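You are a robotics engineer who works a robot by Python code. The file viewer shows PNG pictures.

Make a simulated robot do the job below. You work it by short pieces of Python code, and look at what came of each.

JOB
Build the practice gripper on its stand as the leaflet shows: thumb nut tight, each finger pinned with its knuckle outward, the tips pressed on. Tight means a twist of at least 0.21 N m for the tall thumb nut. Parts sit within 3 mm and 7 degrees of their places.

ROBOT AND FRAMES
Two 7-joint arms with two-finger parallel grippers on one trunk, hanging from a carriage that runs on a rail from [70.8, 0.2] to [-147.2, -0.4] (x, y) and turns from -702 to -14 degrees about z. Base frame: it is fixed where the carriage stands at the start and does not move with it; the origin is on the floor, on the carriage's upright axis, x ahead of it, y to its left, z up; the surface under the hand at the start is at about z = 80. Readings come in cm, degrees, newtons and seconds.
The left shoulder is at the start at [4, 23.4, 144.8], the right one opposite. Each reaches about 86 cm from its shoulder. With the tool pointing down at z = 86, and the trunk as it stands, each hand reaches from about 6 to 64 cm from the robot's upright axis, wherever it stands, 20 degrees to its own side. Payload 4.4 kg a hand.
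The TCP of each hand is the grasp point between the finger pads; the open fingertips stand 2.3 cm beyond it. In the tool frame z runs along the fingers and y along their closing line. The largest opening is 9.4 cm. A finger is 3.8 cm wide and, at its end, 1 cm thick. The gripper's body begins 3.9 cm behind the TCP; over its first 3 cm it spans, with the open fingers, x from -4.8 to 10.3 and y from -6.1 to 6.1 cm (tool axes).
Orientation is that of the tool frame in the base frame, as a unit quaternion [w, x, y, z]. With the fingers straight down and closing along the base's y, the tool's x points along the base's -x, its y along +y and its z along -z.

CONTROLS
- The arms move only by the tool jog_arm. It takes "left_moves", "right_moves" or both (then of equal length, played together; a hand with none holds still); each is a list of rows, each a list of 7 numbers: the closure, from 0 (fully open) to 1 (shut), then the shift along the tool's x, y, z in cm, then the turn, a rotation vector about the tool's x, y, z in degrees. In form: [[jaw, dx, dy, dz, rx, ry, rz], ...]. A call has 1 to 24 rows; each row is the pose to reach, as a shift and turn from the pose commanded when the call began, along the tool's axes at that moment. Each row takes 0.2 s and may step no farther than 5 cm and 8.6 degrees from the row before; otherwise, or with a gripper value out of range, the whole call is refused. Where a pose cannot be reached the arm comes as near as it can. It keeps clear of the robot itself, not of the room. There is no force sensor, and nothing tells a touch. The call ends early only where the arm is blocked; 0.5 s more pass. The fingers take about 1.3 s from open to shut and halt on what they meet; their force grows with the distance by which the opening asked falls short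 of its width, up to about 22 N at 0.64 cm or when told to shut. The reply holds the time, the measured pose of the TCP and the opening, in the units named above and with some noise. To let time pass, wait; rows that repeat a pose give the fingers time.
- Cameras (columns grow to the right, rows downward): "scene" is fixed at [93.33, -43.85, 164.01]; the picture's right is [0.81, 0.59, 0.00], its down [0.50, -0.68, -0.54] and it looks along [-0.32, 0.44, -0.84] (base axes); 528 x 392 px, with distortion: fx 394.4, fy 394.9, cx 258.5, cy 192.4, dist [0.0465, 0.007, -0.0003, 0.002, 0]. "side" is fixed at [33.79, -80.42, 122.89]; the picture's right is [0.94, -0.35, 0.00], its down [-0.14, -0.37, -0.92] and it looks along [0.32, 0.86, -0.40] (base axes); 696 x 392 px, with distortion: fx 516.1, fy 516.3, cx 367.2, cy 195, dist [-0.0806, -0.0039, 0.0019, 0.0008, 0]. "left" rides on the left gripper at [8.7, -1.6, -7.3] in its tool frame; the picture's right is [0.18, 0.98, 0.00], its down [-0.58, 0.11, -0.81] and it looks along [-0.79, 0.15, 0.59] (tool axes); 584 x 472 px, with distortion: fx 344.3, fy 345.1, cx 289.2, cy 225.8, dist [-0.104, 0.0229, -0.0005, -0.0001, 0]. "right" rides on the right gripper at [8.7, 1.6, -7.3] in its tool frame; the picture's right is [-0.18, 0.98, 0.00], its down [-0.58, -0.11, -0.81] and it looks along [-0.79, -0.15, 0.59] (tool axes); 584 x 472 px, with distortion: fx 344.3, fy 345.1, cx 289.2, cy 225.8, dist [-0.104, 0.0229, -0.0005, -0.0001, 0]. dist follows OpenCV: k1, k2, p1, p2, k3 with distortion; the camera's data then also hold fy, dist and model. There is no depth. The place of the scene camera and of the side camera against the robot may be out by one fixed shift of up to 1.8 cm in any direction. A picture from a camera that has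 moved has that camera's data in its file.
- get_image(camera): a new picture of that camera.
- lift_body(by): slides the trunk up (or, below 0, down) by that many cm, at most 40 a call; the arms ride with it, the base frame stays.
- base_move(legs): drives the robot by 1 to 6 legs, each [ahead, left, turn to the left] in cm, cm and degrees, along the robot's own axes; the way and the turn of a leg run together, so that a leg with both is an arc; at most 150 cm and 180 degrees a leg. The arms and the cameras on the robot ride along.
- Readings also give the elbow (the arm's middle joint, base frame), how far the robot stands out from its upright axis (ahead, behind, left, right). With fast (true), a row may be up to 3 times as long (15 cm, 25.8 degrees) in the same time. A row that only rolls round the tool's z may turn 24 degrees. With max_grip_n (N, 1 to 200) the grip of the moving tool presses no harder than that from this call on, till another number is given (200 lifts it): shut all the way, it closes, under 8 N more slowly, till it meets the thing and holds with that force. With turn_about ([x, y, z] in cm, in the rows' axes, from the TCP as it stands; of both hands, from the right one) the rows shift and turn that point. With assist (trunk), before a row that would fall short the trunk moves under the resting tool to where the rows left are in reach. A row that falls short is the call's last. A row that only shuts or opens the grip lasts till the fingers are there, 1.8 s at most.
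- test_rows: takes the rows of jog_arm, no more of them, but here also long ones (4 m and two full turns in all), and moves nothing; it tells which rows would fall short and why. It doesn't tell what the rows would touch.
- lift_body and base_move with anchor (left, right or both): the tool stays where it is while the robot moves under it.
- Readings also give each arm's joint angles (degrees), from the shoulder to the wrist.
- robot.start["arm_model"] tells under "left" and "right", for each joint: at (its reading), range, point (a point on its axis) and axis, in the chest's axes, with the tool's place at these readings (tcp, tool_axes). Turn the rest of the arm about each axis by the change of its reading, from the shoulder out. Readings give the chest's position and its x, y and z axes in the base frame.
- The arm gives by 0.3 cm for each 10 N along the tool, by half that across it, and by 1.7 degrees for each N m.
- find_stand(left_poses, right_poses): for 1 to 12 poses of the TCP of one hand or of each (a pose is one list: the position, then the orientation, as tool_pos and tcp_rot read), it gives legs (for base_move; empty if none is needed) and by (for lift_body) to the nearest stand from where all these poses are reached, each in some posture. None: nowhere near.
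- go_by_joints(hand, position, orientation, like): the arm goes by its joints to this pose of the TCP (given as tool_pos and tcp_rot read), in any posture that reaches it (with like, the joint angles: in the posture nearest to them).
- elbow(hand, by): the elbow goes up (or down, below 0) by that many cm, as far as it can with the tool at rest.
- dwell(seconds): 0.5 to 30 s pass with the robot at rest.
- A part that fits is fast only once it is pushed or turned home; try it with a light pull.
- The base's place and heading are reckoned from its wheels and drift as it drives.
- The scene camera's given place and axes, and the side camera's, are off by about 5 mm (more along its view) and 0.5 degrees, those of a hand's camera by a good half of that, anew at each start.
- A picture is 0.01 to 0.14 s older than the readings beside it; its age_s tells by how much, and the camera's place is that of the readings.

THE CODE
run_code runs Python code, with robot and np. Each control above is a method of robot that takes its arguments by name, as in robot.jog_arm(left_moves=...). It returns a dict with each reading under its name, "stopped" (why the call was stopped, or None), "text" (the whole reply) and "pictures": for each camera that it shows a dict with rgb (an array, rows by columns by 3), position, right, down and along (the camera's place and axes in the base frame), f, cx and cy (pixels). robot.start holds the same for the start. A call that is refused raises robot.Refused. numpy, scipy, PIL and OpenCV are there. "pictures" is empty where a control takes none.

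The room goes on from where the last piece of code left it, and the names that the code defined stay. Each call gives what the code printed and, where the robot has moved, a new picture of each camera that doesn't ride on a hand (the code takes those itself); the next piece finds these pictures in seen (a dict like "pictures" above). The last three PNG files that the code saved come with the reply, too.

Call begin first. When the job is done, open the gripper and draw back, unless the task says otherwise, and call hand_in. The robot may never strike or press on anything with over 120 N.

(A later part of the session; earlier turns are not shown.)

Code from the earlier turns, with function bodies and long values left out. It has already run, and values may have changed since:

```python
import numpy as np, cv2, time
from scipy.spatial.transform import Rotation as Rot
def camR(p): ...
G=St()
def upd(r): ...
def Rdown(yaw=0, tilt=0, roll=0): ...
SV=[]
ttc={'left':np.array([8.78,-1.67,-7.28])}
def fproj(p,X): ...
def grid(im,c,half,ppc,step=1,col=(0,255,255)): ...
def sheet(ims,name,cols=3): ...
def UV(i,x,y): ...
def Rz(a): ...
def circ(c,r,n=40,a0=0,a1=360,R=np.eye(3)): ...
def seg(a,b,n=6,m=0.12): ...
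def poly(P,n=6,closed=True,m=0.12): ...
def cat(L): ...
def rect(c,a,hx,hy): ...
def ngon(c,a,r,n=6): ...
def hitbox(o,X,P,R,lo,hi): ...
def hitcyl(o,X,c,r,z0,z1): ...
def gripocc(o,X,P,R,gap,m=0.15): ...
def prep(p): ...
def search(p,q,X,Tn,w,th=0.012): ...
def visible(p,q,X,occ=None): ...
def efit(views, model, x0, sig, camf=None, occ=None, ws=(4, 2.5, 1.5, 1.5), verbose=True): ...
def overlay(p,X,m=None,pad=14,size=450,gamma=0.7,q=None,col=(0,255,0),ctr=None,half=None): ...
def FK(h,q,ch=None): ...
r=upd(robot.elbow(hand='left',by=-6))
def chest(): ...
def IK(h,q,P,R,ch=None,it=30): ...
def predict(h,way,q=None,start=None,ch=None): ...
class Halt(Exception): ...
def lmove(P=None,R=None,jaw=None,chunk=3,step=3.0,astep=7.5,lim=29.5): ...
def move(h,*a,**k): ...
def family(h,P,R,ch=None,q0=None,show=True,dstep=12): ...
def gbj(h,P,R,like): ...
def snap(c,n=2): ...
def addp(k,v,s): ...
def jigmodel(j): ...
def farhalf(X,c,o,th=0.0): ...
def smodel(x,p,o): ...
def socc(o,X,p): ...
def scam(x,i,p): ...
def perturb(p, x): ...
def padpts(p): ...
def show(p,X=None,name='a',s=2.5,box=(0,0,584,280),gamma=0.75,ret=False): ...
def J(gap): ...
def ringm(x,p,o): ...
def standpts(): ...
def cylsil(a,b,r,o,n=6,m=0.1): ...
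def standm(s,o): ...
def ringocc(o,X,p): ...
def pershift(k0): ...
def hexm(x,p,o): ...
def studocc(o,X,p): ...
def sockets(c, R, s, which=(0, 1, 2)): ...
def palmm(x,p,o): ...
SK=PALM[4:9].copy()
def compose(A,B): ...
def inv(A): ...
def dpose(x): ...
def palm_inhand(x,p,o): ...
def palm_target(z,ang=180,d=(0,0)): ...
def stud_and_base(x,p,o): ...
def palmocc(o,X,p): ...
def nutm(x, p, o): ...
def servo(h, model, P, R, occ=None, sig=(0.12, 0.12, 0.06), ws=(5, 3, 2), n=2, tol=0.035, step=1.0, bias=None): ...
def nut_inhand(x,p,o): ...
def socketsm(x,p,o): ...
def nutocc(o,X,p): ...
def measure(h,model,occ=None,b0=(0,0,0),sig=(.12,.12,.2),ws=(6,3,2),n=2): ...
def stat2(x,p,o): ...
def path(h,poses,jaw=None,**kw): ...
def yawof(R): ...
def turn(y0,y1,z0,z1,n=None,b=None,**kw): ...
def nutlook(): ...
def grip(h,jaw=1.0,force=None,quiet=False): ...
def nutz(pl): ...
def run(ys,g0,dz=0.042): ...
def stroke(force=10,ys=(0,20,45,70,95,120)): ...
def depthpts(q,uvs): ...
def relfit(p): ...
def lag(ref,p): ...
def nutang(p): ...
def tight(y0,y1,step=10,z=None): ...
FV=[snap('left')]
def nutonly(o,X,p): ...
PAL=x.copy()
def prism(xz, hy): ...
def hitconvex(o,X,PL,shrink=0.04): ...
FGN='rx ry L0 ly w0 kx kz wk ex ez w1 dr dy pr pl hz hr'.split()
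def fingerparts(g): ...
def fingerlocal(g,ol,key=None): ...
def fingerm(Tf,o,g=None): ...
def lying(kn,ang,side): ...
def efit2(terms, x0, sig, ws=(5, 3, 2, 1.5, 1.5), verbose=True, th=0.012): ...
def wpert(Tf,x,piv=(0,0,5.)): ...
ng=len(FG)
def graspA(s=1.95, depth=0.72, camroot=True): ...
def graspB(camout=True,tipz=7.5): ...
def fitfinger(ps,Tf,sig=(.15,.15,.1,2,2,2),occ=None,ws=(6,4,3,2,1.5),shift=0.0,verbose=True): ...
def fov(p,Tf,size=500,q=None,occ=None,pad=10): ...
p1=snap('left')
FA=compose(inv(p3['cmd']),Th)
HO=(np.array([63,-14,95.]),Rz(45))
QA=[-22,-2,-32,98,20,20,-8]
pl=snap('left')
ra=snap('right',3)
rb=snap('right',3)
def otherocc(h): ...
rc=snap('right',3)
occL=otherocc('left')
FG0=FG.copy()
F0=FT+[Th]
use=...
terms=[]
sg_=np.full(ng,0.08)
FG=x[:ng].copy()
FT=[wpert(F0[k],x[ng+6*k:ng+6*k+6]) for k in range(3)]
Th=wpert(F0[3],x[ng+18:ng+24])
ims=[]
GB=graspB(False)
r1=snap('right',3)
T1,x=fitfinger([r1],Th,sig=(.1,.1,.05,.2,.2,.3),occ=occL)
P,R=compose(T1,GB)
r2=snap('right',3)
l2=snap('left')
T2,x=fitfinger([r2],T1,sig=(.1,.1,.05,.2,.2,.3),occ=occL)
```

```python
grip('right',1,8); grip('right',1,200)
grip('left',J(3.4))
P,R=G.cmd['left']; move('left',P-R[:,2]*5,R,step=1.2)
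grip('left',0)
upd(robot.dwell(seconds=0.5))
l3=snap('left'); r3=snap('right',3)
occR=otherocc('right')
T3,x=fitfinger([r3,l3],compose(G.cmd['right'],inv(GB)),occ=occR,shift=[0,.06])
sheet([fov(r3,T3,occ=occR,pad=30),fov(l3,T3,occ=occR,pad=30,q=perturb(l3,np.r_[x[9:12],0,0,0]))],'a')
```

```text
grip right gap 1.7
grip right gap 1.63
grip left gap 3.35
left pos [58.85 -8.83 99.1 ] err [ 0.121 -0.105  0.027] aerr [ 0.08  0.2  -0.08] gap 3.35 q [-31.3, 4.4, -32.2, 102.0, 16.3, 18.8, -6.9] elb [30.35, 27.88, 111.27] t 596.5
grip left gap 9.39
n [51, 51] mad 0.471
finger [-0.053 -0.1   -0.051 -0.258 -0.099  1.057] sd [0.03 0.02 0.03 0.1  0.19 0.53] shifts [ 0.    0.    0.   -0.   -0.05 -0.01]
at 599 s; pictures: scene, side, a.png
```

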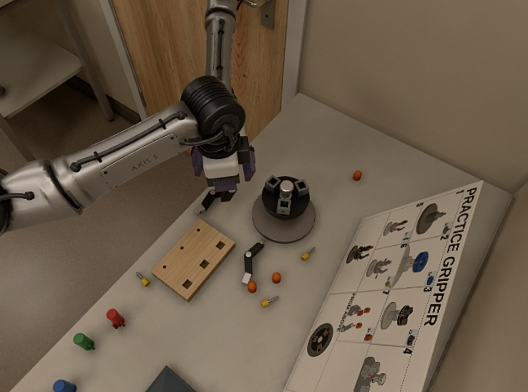

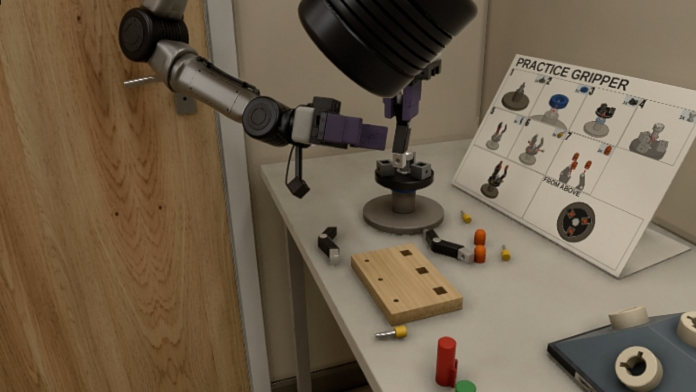

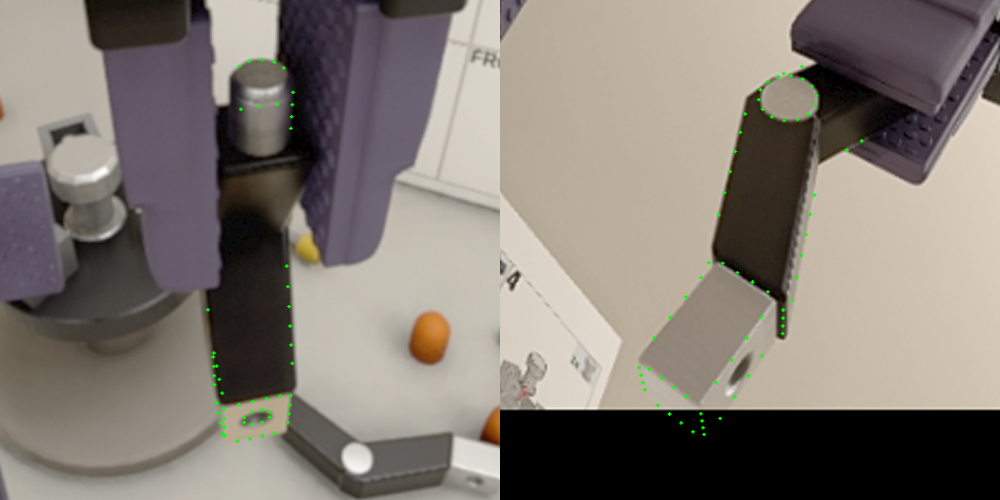

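```python
FB=compose(inv(r3['cmd']),T3); print(compose(GB,FB)[0],Rot.from_matrix(compose(GB,FB)[1]).as_rotvec(degrees=True))
def sockT(i,dz=0):
    a=PAL[2]+120*i; return np.r_[PAL[:2],PAL[3]-2.26+dz]+Rz(a)@[SK[0],0,0],Rz(a)
for i in range(3): print(i,(PAL[2]+120*i)%360,sockT(i)[0])
family('left',[58,7,94],Rdown(-38,30))
```

```text
[-0.119 -0.057 -0.047] [-0.224  0.118  1.063]
0 177.2340708573324 [65.973 -1.618 88.846]
1 297.2340708573324 [71.237 -5.006 88.846]
2 57.234070857332426 [71.539  1.247 88.846]
    [  56.   28. -145.  125.  -11.  -81.  122.] [ 76.5  26.1 123.8]
    [  35.   43. -116.  125.  -15.  -75.   96.] [ 68.6  37.3 119.9]
    [  8.  46. -84. 125. -17. -69.  74.] [ 58.5  42.7 117. ]
    [-17.  39. -53. 125. -16. -62.  50.] [ 46.4  43.5 115. ]
    [-35.  21. -28. 125. -10. -56.  20.] [ 33.   38.1 114.1]
    [-43.  -3.  -9. 125.  -1. -53. -15.] [ 23.2  26.4 115.4]
    [-44. -22.   4. 125.   6. -54. -42.] [ 20.5  15.2 117.6]
at 599 s; pictures: none, as the robot has not moved
```

```python
def tryg(h,P,R,likes):
    for lk in likes:
        try: gbj(h,P,R,lk); return
        except robot.Refused as e: print('refused',e)
    raise Halt('no way')
move('right',G.cmd['right'][0]+[3,-2,2.5])
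P,R=compose(sockT(2,7.0),inv(FB)); print(P,yawof(R))
move('right',[69,-8,P[2]],R)
tryg('left',[58,4,95],Rdown(-25,28),[[-38,-10,-8,122,-5,-60,-10],[-37,-4,-14,122,-5,-60,0]])
P,R=compose(sockT(2,5.0),inv(FB)); move('right',P,R,step=2)
P,R=compose(sockT(2,2.8),inv(FB)); move('right',P,R,step=1)
upd(robot.dwell(seconds=0.5)); r=snap('right',3); l=snap('left')
sheet([show(p,np.r_[socketsm(0,0,0)[0]],s=1.5,ret=True) for p in(r,l)],'a',2)
```

```text
right pos [ 66.45 -15.9  107.43] err [0.241 0.026 0.052] aerr [0.17 0.16 0.16] gap 1.64 q [47.3, 25.1, -79.7, 115.6, 51.5, -95.5, 20.5] elb [49.83, -44.9, 121.17] t 599.7
[ 71.774   1.63  105.694] 56.17070566177519
right pos [ 69.09  -8.02 105.73] err [ 0.09  -0.02   0.036] aerr [-0.01 -0.27 -0.22] gap 1.64 q [49.7, 11.8, -85.1, 104.2, 50.7, -95.0, 12.6] elb [55.08, -37.76, 120.93] t 600.7
gbj ik err 0.0 q [-43. -15. -10. 124. -15. -55.  -7.] max elbow y 27.7 min z 95.0
refused it found no way there; nothing moved
gbj ik err 0.0 q [-42.  -8. -14. 124. -17. -57.   3.] max elbow y 27.7 min z 95.0
refused it found no way there; nothing moved
Traceback (most recent call last):
  File "code72", line 10, in <module>
    tryg('left',[58,4,95],Rdown(-25,28),[[-38,-10,-8,122,-5,-60,-10],[-37,-4,-14,122,-5,-60,0]])
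    ~~~~^^^^^^^^^^^^^^^^^^^^^^^^^^^^^^^^^^^^^^^^^^^^^^^^^^^^^^^^^^^^^^^^^^^^^^^^^^^^^^^^^^^^^^^^
  File "code72", line 6, in tryg
    raise Halt('no way')
Halt: no way
at 601 s; pictures: scene, side
```

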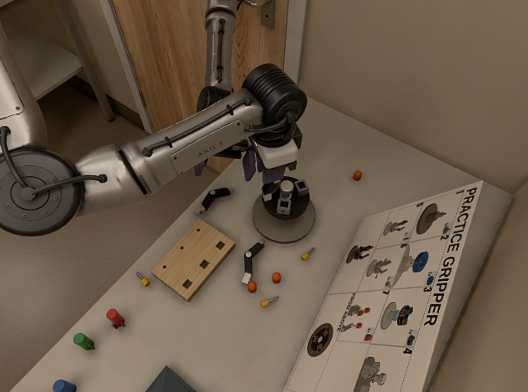

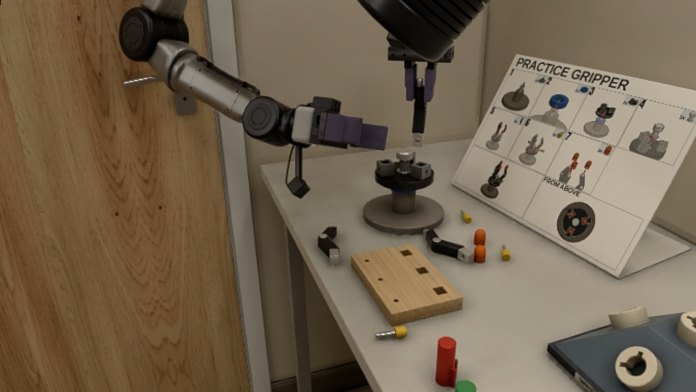

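```python
Pw,Rw_=G.cmd['right']
move('right',[70,-22,106])
tryg('left',[58,2,94],Rdown(-15,25),[[-34,-8,-16,118,-12,-62,15],[-32,-3,-22,118,-10,-62,22],[-28,2,-28,118,-8,-62,30]])
```

```text
right pos [ 70.   -22.05 106.04] err [ 0.   -0.05  0.04] aerr [ 0.09 -0.22 -0.22] gap 1.64 q [51.5, 29.7, -80.9, 108.2, 55.4, -89.6, -0.3] elb [49.61, -47.34, 124.46] t 602.1
gbj ik err 0.0 q [-39. -10. -18. 120. -26. -61.  17.] max elbow y 27.8 min z 94.0
refused it found no way there; nothing moved
gbj ik err 0.0 q [-37.  -5. -22. 120. -26. -64.  24.] max elbow y 27.8 min z 93.8
left pos [57.98  2.19 94.01] err [-0.02  0.19  0.01] aerr [-0.22  0.1   0.11] gap 9.39 q [-36.5, -4.2, -21.9, 120.8, -25.9, -64.4, 24.3] elb [26.07, 23.65, 113.16] t 604.7
at 605 s; pictures: scene, side
```

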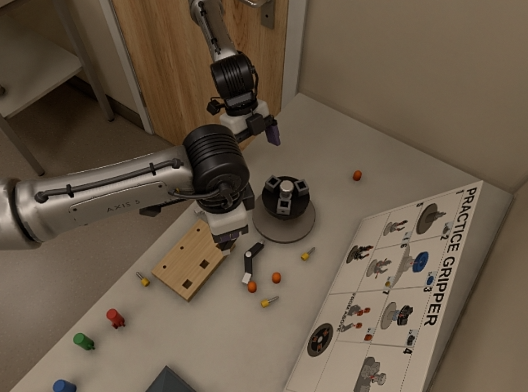

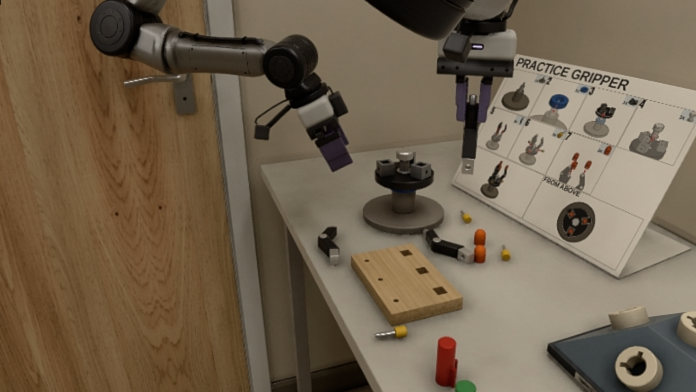

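```python
P,R=compose(sockT(2,7.0),inv(FB)); move('right',P,R)
P,R=compose(sockT(2,2.8),inv(FB)); move('right',P,R,step=1.2)
upd(robot.dwell(seconds=0.5)); r=snap('right',3); l=snap('left')
SEATED=[]
def sockfull(o):
    # socket top edges plus their visible upright edges
    X,Tn,m=palmm(PAL,None,o); L=[(X,Tn)]; M=[m]
    for i in range(3):
        P,R=sockT(i,2.26); ol=R.T@(o-P)
        for sx in(1,-1):
            for sy in(1,-1):
                a=np.array([sx*(SK[1]-.02),sy*(SK[2]-.02),0]); L.append(seg(P+R@a,P+R@(a-[0,0,2.0]),5,.15)); f1=sx*(ol[0]-a[0])>0; f2=sy*(ol[1]-a[1])>0
                M.append(np.full(5,f1!=f2))
    X,Tn=cat(L); m=np.concatenate(M)
    for i in range(3):
        P,R=sockT(i,2.26); m&=~hitbox(o,X,P,R,[-1.15,-1.25,-2.2],[1.15,1.25,-0.05])
    m&=~hitcyl(o,X,PAL[:2],1.65,91.2,93.0)&~hitcyl(o,X,PAL[:2],1.05,89,91.3)
    return X,Tn,m
def fingerhit(o,X,Tf,grow=0.12):
    P,R=Tf; ol=R.T@(o-P); Xl=(X-P)@R; h=np.zeros(len(X),bool)
    for E,PL in fingerparts(FG): h|=hitconvex(ol,Xl,PL,-grow)
    return h|hitbox(o,X,P,R,[-0.8,-0.6,9.7],[0.4,0.6,11.1])
def align(r,l,FBp,sigf=(.05,.05,.03,.3,.3,.6),verbose=True):
    # unknowns: right-hand shift(3)+turn(3), in-hand change(6), left-hand shift(3)+turn(3)
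    Tf0=compose(r['cmd'],FBp); Pr=r['cmd'][0]
    def Tf(x):
        T=wpert(Tf0,x[6:12],(0.3,0,8.6)); Rw=Rot.from_rotvec(x[3:6],degrees=True).as_matrix(); return Rw@(T[0]-Pr)+Pr+x[:3],Rw@T[1]
    def occS(o,X,p):
        h=fingerhit(o,X,Tf0)|otherocc('right')(o,X,p)
        for T in SEATED: h|=fingerhit(o,X,T)
        return h
    def occF(o,X,p):
        h=otherocc('right')(o,X,p)|hitcyl(o,X,PAL[:2],1.65,89,93.0)
        for i in range(3): h|=hitbox(o,X,*sockT(i,2.26),[-1.3,-1.4,-2.2],[1.3,1.4,0.1])|(X[:,2]<PAL[3]+0.1)
        for T in SEATED: h|=fingerhit(o,X,T)
        return h
    cr=lambda x:perturb(r,x[:6]); terms=[(r,lambda x,o:sockfull(o),cr,range(6),occS),(r,lambda x,o:fingerm(Tf(x),o),cr,range(12),occF)]
    if l is not None:
        cl=lambda x:perturb(l,x[12:18]); terms+=[(l,lambda x,o:sockfull(o),cl,range(12,18),occS),(l,lambda x,o:fingerm(Tf(x),o),cl,range(18),occF)]
    x,sd=efit2(terms,np.zeros(18),np.r_[[.12,.12,.15,.15,.15,.15],sigf,[.1,.1,.1,.15,.15,.15]],ws=(5,3,2,1.5,1.5),verbose=verbose)
    if verbose: print('hand',x[:6].round(2),'inhand',x[6:12].round(2),'left',x[12:].round(2))
    ims=[]
    for k in range(0,len(terms),2):
        p=terms[k][0]; q=terms[k][2](x); o=q['position']; XX=[]
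        for t in terms[k:k+2]:
            X,Tn,m=t[1](x,o); XX.append(X[m&visible(p,q,X,t[4])])
        T=Tf(x); ims.append(overlay(p,np.concatenate(XX),q=q,size=600,ctr=T[0]+[0,0,1.0],half=70,gamma=0.6))
    return Tf(x),x,ims
def relerr(T,i):
    E=compose(inv(sockT(i)),T); print('root in socket frame',E[0].round(3),'turn',Rot.from_matrix(E[1]).as_rotvec(degrees=True).round(2)); return E
T,x,ims=align(r,l,FB); relerr(T,2); sheet(ims,'a')
```

```text
right pos [ 71.81   1.65 105.7 ] err [0.036 0.02  0.006] aerr [-0.12 -0.07  0.14] gap 1.64 q [49.7, -3.4, -86.0, 89.9, 49.7, -95.1, 13.4] elb [58.29, -28.18, 121.19] t 606.7
right pos [ 71.83   1.66 101.49] err [ 0.056  0.03  -0.004] aerr [ 0.03 -0.12  0.14] gap 1.64 q [47.1, -3.8, -88.1, 84.7, 47.1, -90.2, 11.0] elb [57.38, -27.39, 119.58] t 607.8
n [24, 49, 133, 34] mad 0.246
hand [ 0.11  0.08 -0.04  0.04 -0.03  0.03] inhand [ 0.   -0.    0.01 -0.03  0.29 -0.1 ] left [-0.03  0.08 -0.03 -0.12  0.05  0.06]
root in socket frame [ 0.109 -0.022  2.768] turn [ 0.23  0.13 -0.07]
at 608 s; pictures: scene, side, a.png
```

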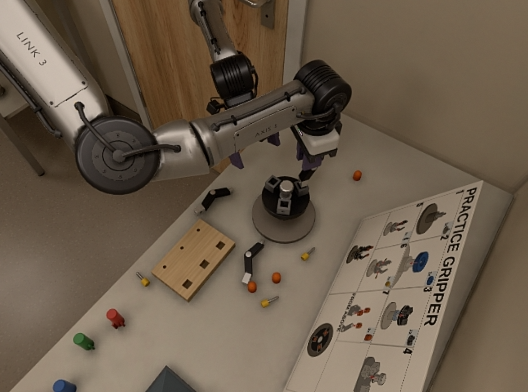

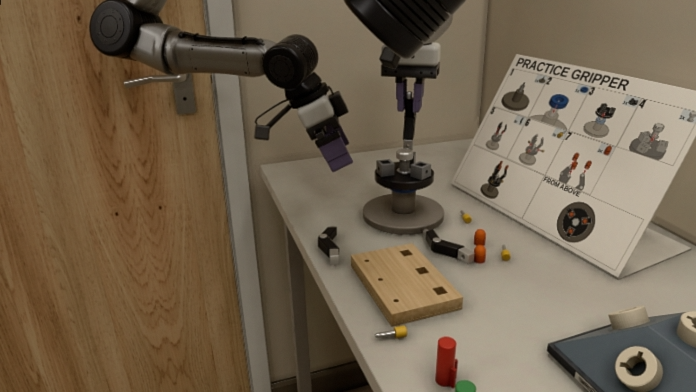

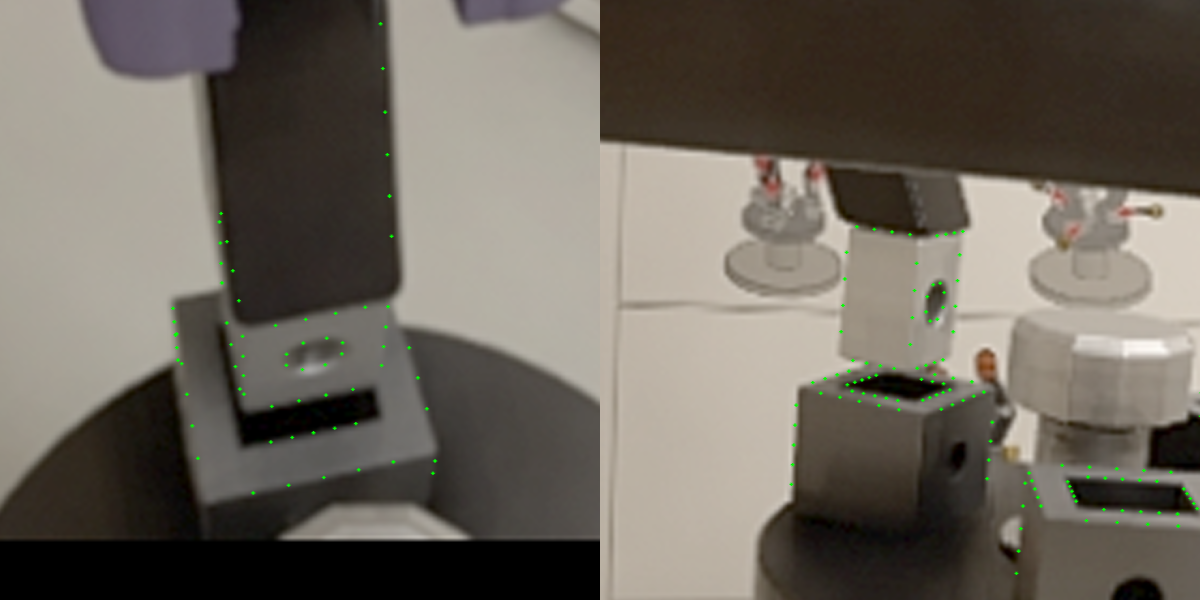

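```python
def correct(T,i,dz,gain=1.0,rot=True):
    # command so that the finger (now truly at T) goes to its socket pose raised by dz
    Td=sockT(i,dz); P,R=G.cmd['right']; D=compose(Td,inv(T))
    if not rot: D=(Td[0]-T[0],np.eye(3))
    return compose(D,(P,R))
def look2(left=True):
    upd(robot.dwell(seconds=0.5)); return snap('right',3),(snap('left') if left else None)
def centre(i,T,dz=2.42,n=4,tol=0.035,left=True):
    for k in range(n):
        move('right',*correct(T,i,dz,rot=(k==0)),step=0.5,quiet=True); r,l=look2(left); T,x,ims=align(r,l,FB,verbose=False); E=relerr(T,i)
        if np.abs(E[0][:2]).max()<tol: break
    return T,ims,E
T,ims,E=centre(2,T)
def push(dz_list,i,T,left=True):
    z0=compose(inv(sockT(i)),T)[0][2]; P0=G.cmd['right'][0].copy()
    for dz in dz_list:
        move('right',P0+[0,0,dz-z0],step=0.3,quiet=True); r,l=look2(left); T,x,ims=align(r,l,FB,sigf=(.05,.05,.1,.3,.8,.6),verbose=False); E=relerr(T,i); print('   asked',dz,'hand dz %.2f'%x[2],'inhand',x[6:12].round(2))
        if E[0][2]>dz+0.15: print('HELD UP'); break
    return T,ims,E
if np.abs(E[0][:2]).max()<0.05:
    T,ims2,E=push([2.0,1.4],2,T); ims+=ims2
sheet(ims,'a',2)
```

```text
root in socket frame [-0.081  0.055  2.453] turn [ 0.05 -0.04 -0.04]
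root in socket frame [0.015 0.014 2.446] turn [ 0.02  0.01 -0.02]
root in socket frame [ 0.028 -0.02   1.958] turn [-0.16 -0.14 -0.11]
   asked 2.0 hand dz -0.02 inhand [ 0.01  0.    0.01  0.02  0.05 -0.2 ]
root in socket frame [-0.006 -0.011  1.402] turn [-0.01  0.01 -0.12]
   asked 1.4 hand dz 0.02 inhand [ 0.02 -0.01  0.01 -0.01  0.25 -0.21]
at 613 s; pictures: scene, side, a.png
```

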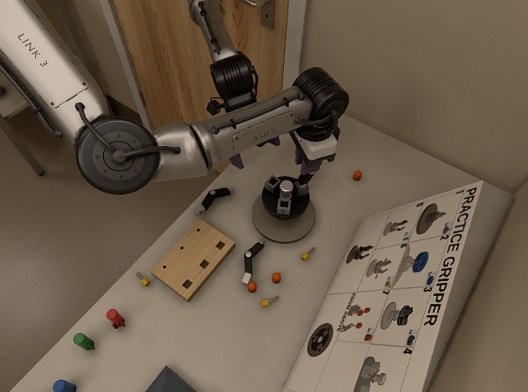

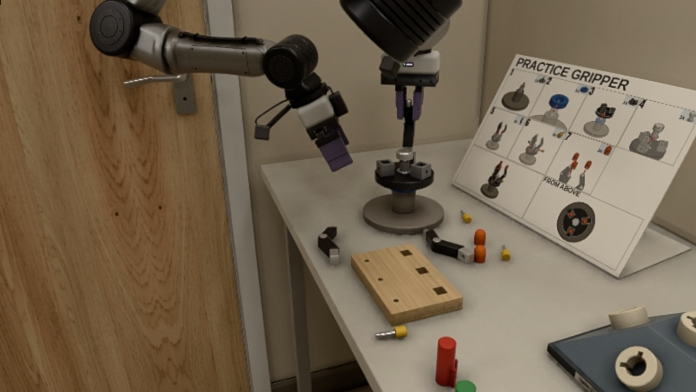

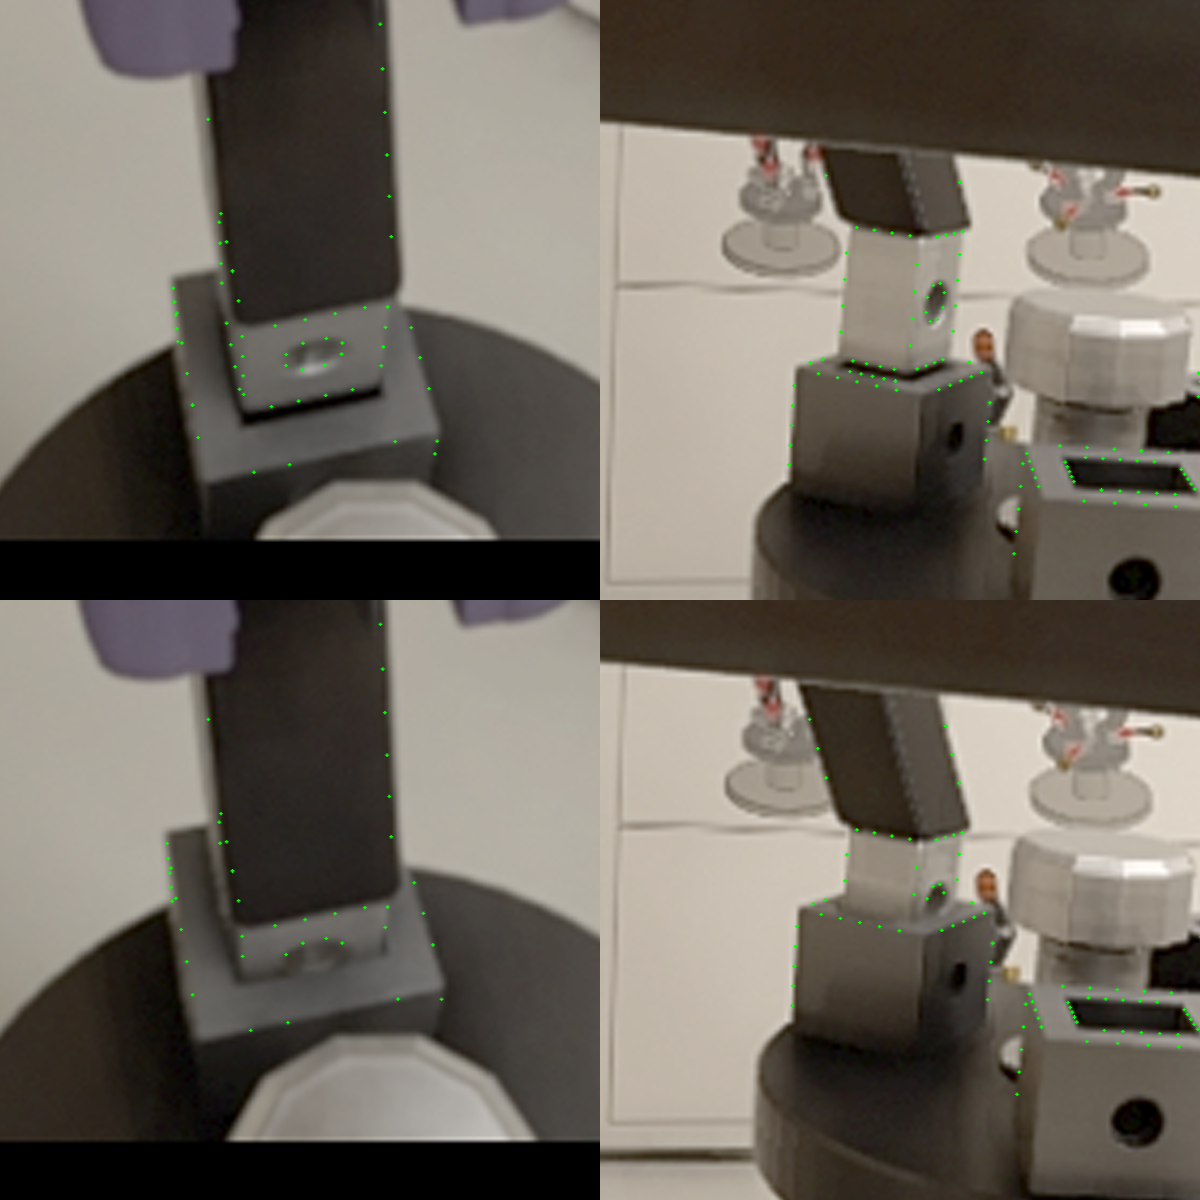

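```python
T,ims,E=push([0.7,0.3,0.05,-0.12],2,T)
grip('right',J(3.0))
move('right',G.cmd['right'][0]+[0,0,5],step=1.5)
l=snap('left'); r=snap('right',3)
x,sd=efit2([(l,lambda x,o:sockfull(o),lambda x:perturb(l,x),range(6),lambda o,X,p:fingerhit(o,X,sockT(2)))],np.zeros(6),[.1]*3+[.15]*3); l=perturb(l,x); l['fix']=(l['position'],camR(l))
hid=lambda o,X,p:(X[:,2]<91.2)|otherocc('right')(o,X,p)
Ts,x=fitfinger([l,r],sockT(2,0.1),occ=hid,shift=[0,.08]); relerr(Ts,2); SEATED.append(Ts)
sheet([ims[1],fov(l,Ts,600,occ=hid,pad=50)],'a',2)
```

```text
root in socket frame [ 0.038 -0.072  0.69 ] turn [-0.46 -0.17  0.17]
   asked 0.7 hand dz 0.01 inhand [ 0.02 -0.    0.01 -0.09 -0.22  0.07]
root in socket frame [ 0.035 -0.088  0.297] turn [-0.5  -0.17  0.12]
   asked 0.3 hand dz 0.02 inhand [ 0.02 -0.    0.01 -0.11 -0.25  0.02]
root in socket frame [ 0.049 -0.087  0.169] turn [-0.46 -0.16  0.06]
   asked 0.05 hand dz 0.13 inhand [ 0.02 -0.    0.01 -0.1  -0.21 -0.03]
root in socket frame [ 0.061 -0.102  0.145] turn [-0.44 -0.13  0.11]
   asked -0.12 hand dz 0.27 inhand [ 0.02 -0.01  0.02 -0.1  -0.17  0.  ]
HELD UP
grip right gap 2.92
right pos [ 71.88   1.42 103.58] err [ 0.138 -0.171  0.034] aerr [ 0.   -0.26  0.06] gap 2.92 q [48.7, -3.2, -87.5, 87.8, 48.4, -92.1, 12.5] elb [57.87, -28.07, 120.32] t 619.7
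n [108] mad 0.199
n [16, 37] mad 0.422
finger [0.015 0.095 0.101 1.67  0.541 1.077] sd [0.08 0.03 0.03 0.23 0.28 0.74] shifts [0.   0.   0.   0.03 0.08 0.04]
root in socket frame [0.184 0.158 0.203] turn [ 1.36 -1.11  1.08]
at 620 s; pictures: scene, side, a.png
```

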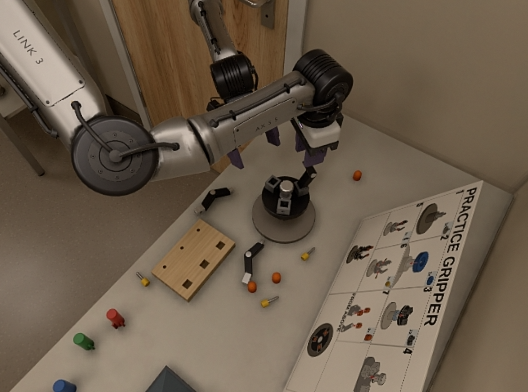

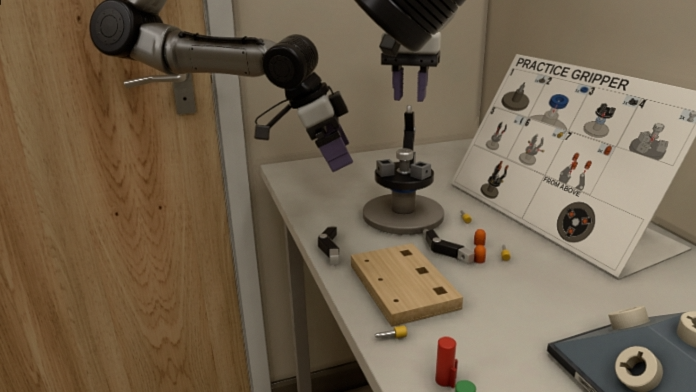

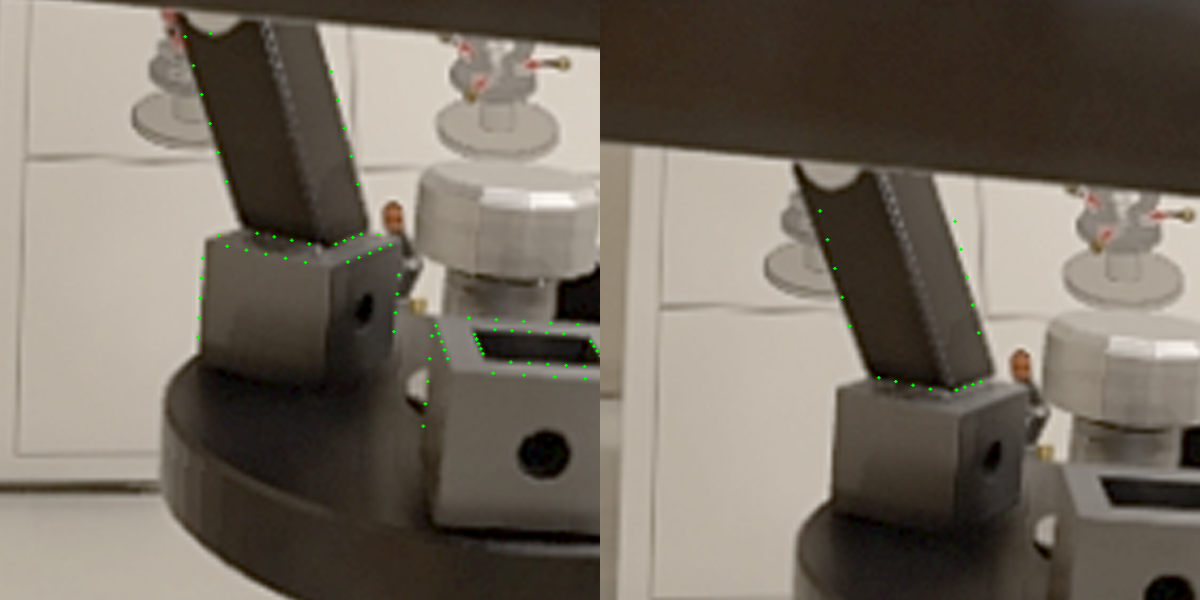

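```python
SEATED[-1]=wpert(sockT(2,0.17),np.r_[0,0,0,Rz(57)@[0,2.5,0]],(0,0,1))
move('right',G.cmd['right'][0]+[0,0,3]); move('right',[68,-16,108],Rdown(50)); move('right',[62,-34,107],Rdown(50))
def jpath(h,P,R,like):
    q,e,el=IK(h,like,np.array(P,float),R,it=80); q0=np.array(G.last[h+'_joint angles']); print('q',q.round(0),e)
    for t in np.linspace(0,1,6):
        a,b,pts,_=FK(h,q0+(q-q0)*t); print('  ',a.round(1),'cam',(a+b@ttc[h]).round(1),'elb',pts[3].round(1))
phi=np.degrees(np.arctan2(FG[5],FG[6]-FG[2])); GA=graspA(depth=0.55)
P,R=compose(FT[1],GA); print(P,yawof(R),R[:,2])
jpath('left',P-R[:,2]*7,R,[-22,-3,-35,105,-15,-80,145])
```

```text
right pos [ 71.64   1.52 106.55] err [-0.102 -0.071  0.004] aerr [-0.   -0.01  0.22] gap 2.92 q [50.3, -3.1, -85.7, 91.2, 50.1, -95.7, 13.9] elb [58.34, -28.19, 121.34] t 620.3
right pos [ 67.96 -16.04 108.11] err [-0.04 -0.04  0.11] aerr [ 0.3  -0.37  0.16] gap 2.92 q [50.5, 23.7, -80.9, 113.1, 53.8, -95.9, 13.9] elb [51.3, -44.39, 122.61] t 622.1
right pos [ 62.1  -33.91 107.01] err [0.1  0.09 0.01] aerr [ 0.3  -0.11  0.31] gap 2.92 q [48.2, 52.0, -78.3, 120.6, 57.3, -83.6, -2.8] elb [38.27, -56.08, 128.45] t 623.9
[52.845 -9.855 82.631] 96.80702733704992 [-0.068  0.044 -0.997]
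q [-17. -12. -34.  98. -18. -93. 148.] 0.000178267811655942
   [58.   2.1 93.9] cam [46.9  3.4 97. ] elb [ 26.   23.9 113. ]
   [57.1 -0.7 92.3] cam [46.7 -2.9 97.1] elb [ 27.6  22.2 111.9]
   [56.1 -3.3 91. ] cam [48.  -8.7 97.5] elb [ 29.3  20.4 111. ]
   [55.1 -5.8 90.2] cam [ 50.5 -13.5  97.7] elb [ 31.1  18.6 110.2]
   [54.2 -8.1 89.7] cam [ 53.5 -16.9  97.3] elb [ 32.9  16.8 109.6]
   [ 53.3 -10.2  89.6] cam [ 56.5 -19.   96.5] elb [ 34.7  15.  109.3]
at 624 s; pictures: scene, side
```

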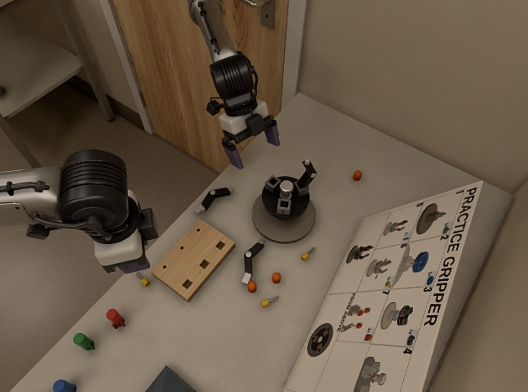

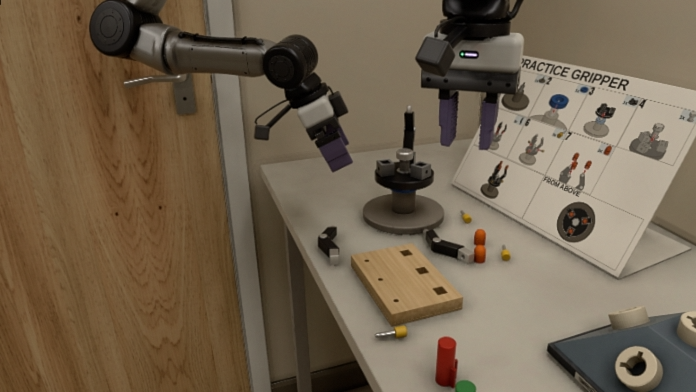

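```python
def lowest(P,R,gap):
    return min((P+R@np.array([sx*1.9,sy*y,2.3]))[2] for sx in(1,-1) for sy in(1,-1) for y in(gap/2,gap/2+0.7))
def pickposeA(Tf,gap=2.8):
    P,R=compose(Tf,GA); d=max(0,80.2-lowest(P,R,gap)); return P-R[:,2]*d,R
def pickA(k,likes,hover=7):
    P,R=pickposeA(FT[k]); tryg('left',P-R[:,2]*hover,R,likes); grip('left',J(2.8),quiet=True)
    lmove(P-R[:,2]*3.5,R,step=1.5); upd(robot.dwell(seconds=0.5))
    p0=snap('left'); Tf,x=fitfinger([p0],FT[k],sig=(.15,.15,.03,.3,.3,1))
    P,R=pickposeA(Tf); lmove(P,R,step=1.2); upd(robot.dwell(seconds=0.5))
    p1=snap('left'); Tf2,x=fitfinger([p1],Tf,sig=(.1,.1,.03,.3,.3,1))
    sheet([fov(p0,Tf,pad=40),fov(p1,Tf2,pad=30)],'a'); return Tf2
Tf2=pickA(1,[[-22,-3,-35,105,-15,-80,145],[-14,2,-45,100,-5,-90,155]])
```

```text
gbj ik err 0.0 q [-18. -12. -34.  98. -18. -94. 148.] max elbow y 23.9 min z 89.7
refused it found no way there; nothing moved
gbj ik err 0.0 q [-11.  -3. -43.  98.  -8. -96. 159.] max elbow y 23.9 min z 89.7
left pos [ 53.27 -10.01  89.77] err [-0.055  0.156  0.072] aerr [ 0.18 -0.15 -0.09] gap 9.39 q [-12.8, -5.2, -41.1, 97.9, -10.4, -95.7, 156.6] elb [38.65, 17.68, 108.23] t 627.2
left pos [ 53.15 -10.07  86.21] err [ 0.062 -0.058  0.001] aerr [-0.07 -0.08 -0.08] gap 2.74 q [-14.0, -7.3, -37.7, 91.3, -12.5, -88.8, 154.3] elb [37.6, 16.84, 108.45] t 630.2
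n [61] mad 0.334
finger [ 0.205  0.191  0.004 -0.104 -0.001  0.377] sd [0.01 0.02 0.02 0.23 0.27 0.18] shifts [0. 0. 0.]
left pos [53.05 -9.7  82.62] err [-0.01  -0.031 -0.098] aerr [0.29 0.   0.02] gap 2.74 q [-13.1, -7.5, -36.3, 84.5, -12.1, -82.8, 154.7] elb [37.95, 16.33, 108.41] t 631.7
n [61] mad 0.502
finger [-0.026 -0.06   0.019 -0.128 -0.022 -0.405] sd [0.01 0.02 0.02 0.22 0.26 0.17] shifts [0. 0. 0.]
at 632 s; pictures: scene, side, a.png
```

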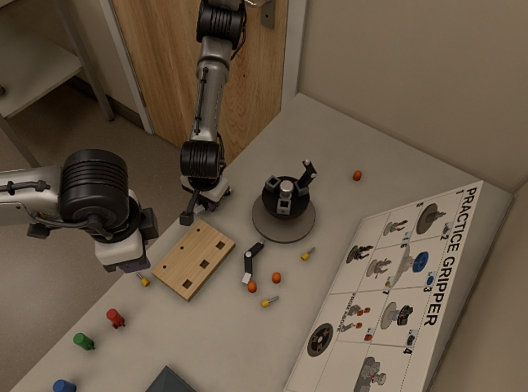

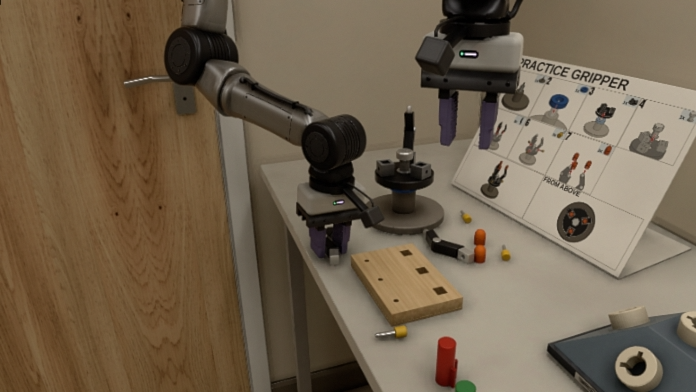

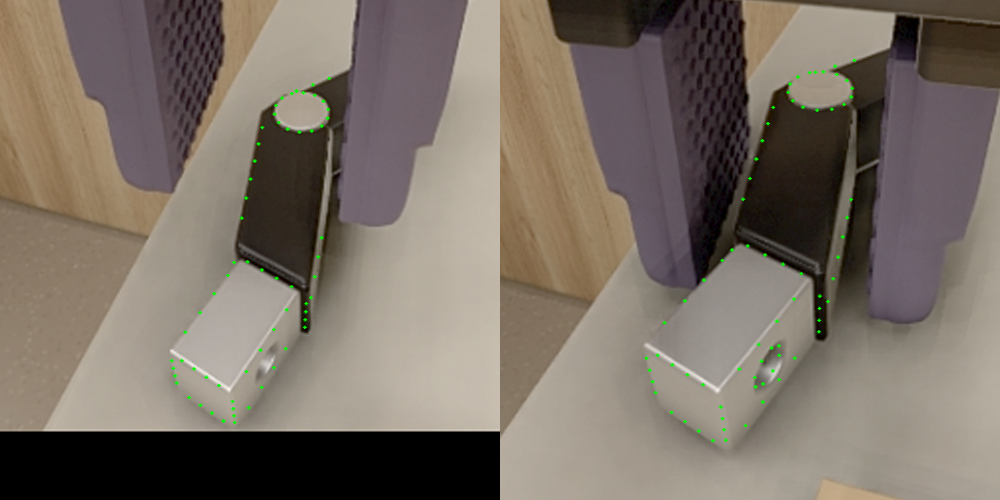

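```python
def liftA(Tf2):
    P,R=pickposeA(Tf2); move('left',P,R,step=1,quiet=True)
    grip('left',1,8,quiet=True); g=grip('left',1,200)
    if not 1.55<g<1.85: raise Halt('odd grip')
    move('left',G.cmd['left'][0]+[0,0,5],step=1.2,quiet=True); upd(robot.dwell(seconds=0.5))
    p3=snap('left'); Th,x=fitfinger([p3],compose(p3['cmd'],compose(inv((P,R)),Tf2)),sig=(.1,.1,.1,1,1,1))
    return compose(inv(p3['cmd']),Th)
def present(FA):
    lmove(G.cmd['left'][0]*[1,1,0]+[0,0,96]); lmove([60,-10,99],Rdown(40))
    P,R=compose(HO,GA); tryg('left',P,R,[QA,[-18,4,-40,98,30,20,-15]]); upd(robot.dwell(seconds=0.5)); pl=snap('left')
    move('right',[67,-24,109],Rdown(110,10),jaw=0); move('right',[67,-20,108.5],Rdown(125,12)); upd(robot.dwell(seconds=0.5)); rc=snap('right',3)
    move('right',[60,-23,109],Rdown(75,5)); move('right',[57,-21,107.5],Rdown(50,5)); upd(robot.dwell(seconds=0.5)); rb=snap('right',3)
    occL=otherocc('left')
    Th,x=fitfinger([pl,rb,rc],compose(G.cmd['left'],FA),occ=occL,shift=[0.03,.04,.04])
    sheet([fov(p,Th,pad=25,occ=occL,size=450) for p in(pl,rb,rc)],'a'); return Th
FA=liftA(Tf2); Th=present(FA)
```

```text
grip left gap 1.74
n [43] mad 0.356
finger [ 0.029  0.054  0.002  0.034  1.167 -1.3  ] sd [0.02 0.03 0.03 0.33 0.57 0.25] shifts [0. 0. 0.]
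left pos [52.82 -9.62 96.09] err [-0.206  0.098  0.09 ] aerr [-0.16 -0.08 -0.13] gap 1.77 q [-16.3, -7.9, -40.0, 109.3, -14.9, -105.0, 151.9] elb [35.76, 16.76, 108.97] t 639.1
left pos [59.98 -9.97 99.04] err [-0.02  0.03  0.04] aerr [0.22 0.08 0.24] gap 1.77 q [1.8, 3.9, -48.4, 111.1, 4.2, -109.4, 110.2] elb [48.81, 19.57, 107.46] t 641.8
gbj ik err 0.0 q [-25.   1. -32.  98.  19.  16.  -9.] max elbow y 24.4 min z 96.2
left pos [ 62.28 -12.24  99.09] err [0.011 0.016 0.013] aerr [-0.06 -0.02 -0.11] gap 1.76 q [-25.2, 0.8, -31.9, 98.1, 17.3, 15.8, -7.4] elb [32.73, 24.26, 109.81] t 645.5
right pos [ 67.18 -23.98 109.02] err [0.18 0.02 0.02] aerr [ 0.09 -0.26 -0.08] gap 9.39 q [56.4, 38.0, -83.2, 114.5, 68.4, -82.0, -55.5] elb [47.31, -51.68, 127.64] t 648.3
right pos [ 67.09 -20.03 108.55] err [ 0.09 -0.03  0.05] aerr [-0.04  0.17  0.29] gap 9.39 q [57.3, 32.2, -85.7, 112.3, 70.7, -83.4, -66.7] elb [50.02, -49.41, 126.9] t 649.3
right pos [ 59.99 -22.98 109.13] err [-0.01  0.02  0.13] aerr [-0.11 -0.13 -0.3 ] gap 9.39 q [49.0, 42.1, -82.5, 129.5, 54.6, -87.9, -10.5] elb [43.21, -52.57, 125.48] t 651.7
right pos [ 57.05 -21.01 107.38] err [ 0.05 -0.01 -0.12] aerr [-0.02 -0.07 -0.05] gap 9.39 q [40.7, 40.8, -80.8, 133.1, 45.2, -91.7, 16.4] elb [40.96, -51.31, 122.19] t 653.0
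n [42, 46, 66] mad 0.357
finger [-0.141  0.056 -0.048 -0.053  1.596 -2.055] sd [0.03 0.02 0.02 0.13 0.13 0.41] shifts [ 0.02  0.02  0.01  0.01 -0.03 -0.01 -0.03  0.    0.  ]
at 653 s; pictures: scene, side, a.png
```

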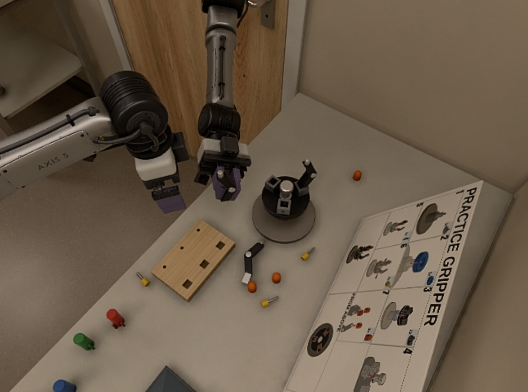

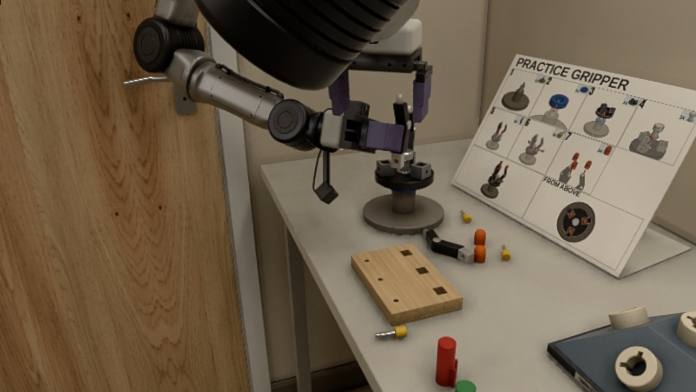

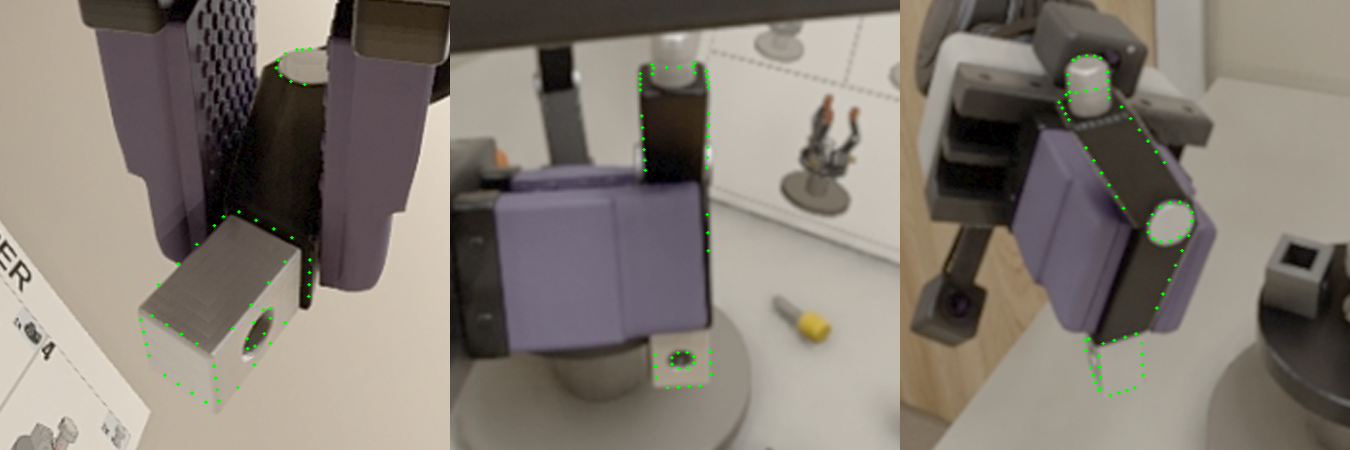

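```python
def takeover(Th):
    global occL
    occL=otherocc('left'); P,R=compose(Th,GB)
    move('right',[60,-18,111],R,jaw=J(3.0),quiet=True); move('right',P-R[:,2]*5.5,R,quiet=True); move('right',P-R[:,2]*1.5,R,step=1.2,quiet=True)
    upd(robot.dwell(seconds=0.5)); r1=snap('right',3); T1,x=fitfinger([r1],Th,sig=(.08,.08,.05,.1,.1,.2),occ=occL)
    if np.abs(x[:3]).max()>0.3: sheet([fov(r1,T1,occ=occL,pad=40)],'a'); raise Halt('check')
    P,R=compose(T1,GB); move('right',P,R,step=0.7)
    grip('right',1,8,quiet=True); g=grip('right',1,200)
    if not 1.5<g<1.8: raise Halt('odd grip')
    grip('left',J(3.4),quiet=True); P,R=G.cmd['left']; move('left',P-R[:,2]*4,R,step=1.2); grip('left',0,quiet=True)
    upd(robot.dwell(seconds=0.5)); l3=snap('left'); r3=snap('right',3); occR=otherocc('right')
    T3,x=fitfinger([r3,l3],compose(G.cmd['right'],inv(GB)),occ=occR,shift=[0,.06])
    sheet([fov(r3,T3,occ=occR,pad=30),fov(l3,T3,occ=occR,pad=30,q=perturb(l3,np.r_[x[9:12],0,0,0]))],'a')
    return compose(inv(r3['cmd']),T3)
def towatch():
    move('right',G.cmd['right'][0]+[3,-3,2],quiet=True); move('right',[70,-22,107])
    tryg('left',[58,2,94],Rdown(-15,25),[[-32,-3,-22,118,-10,-62,22],[-28,2,-28,118,-8,-62,30]])
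FB=takeover(Th); towatch()
```

```text
n [28] mad 0.495
finger [ 0.001 -0.013 -0.019  0.003 -0.006 -0.032] sd [0.03 0.02 0.04 0.1  0.1  0.2 ] shifts [0. 0. 0.]
right pos [ 63.17 -13.76 104.73] err [-0.033  0.089 -0.063] aerr [-0.06  0.27  0.04] gap 3.01 q [45.2, 23.7, -84.5, 116.4, 48.6, -94.9, 24.3] elb [49.34, -43.72, 119.96] t 658.1
grip right gap 1.68
left pos [59.53 -9.13 99.17] err [0.089 0.297 0.093] aerr [-0.13  0.08 -0.22] gap 3.4 q [-29.8, 4.0, -32.4, 101.1, 16.9, 18.4, -7.0] elb [30.79, 26.98, 111.21] t 664.4
n [53, 55] mad 0.476
finger [ 0.014 -0.038 -0.044  0.147 -0.438  2.627] sd [0.02 0.01 0.03 0.09 0.17 0.47] shifts [ 0.    0.    0.   -0.03 -0.04  0.01]
right pos [ 70.17 -22.01 107.1 ] err [ 0.17 -0.01  0.1 ] aerr [-0.02  0.17  0.19] gap 1.68 q [51.7, 29.6, -79.2, 108.6, 57.3, -91.2, 10.9] elb [49.52, -47.61, 124.0] t 668.9
gbj ik err 0.0 q [-37.  -5. -22. 121. -26. -64.  24.] max elbow y 27.2 min z 93.8
left pos [57.96  1.91 94.16] err [-0.04 -0.09  0.16] aerr [-0.08  0.08  0.03] gap 9.41 q [-36.3, -4.0, -22.1, 120.7, -25.9, -64.4, 24.4] elb [25.97, 23.81, 113.07] t 671.5
at 672 s; pictures: scene, side, a.png
```

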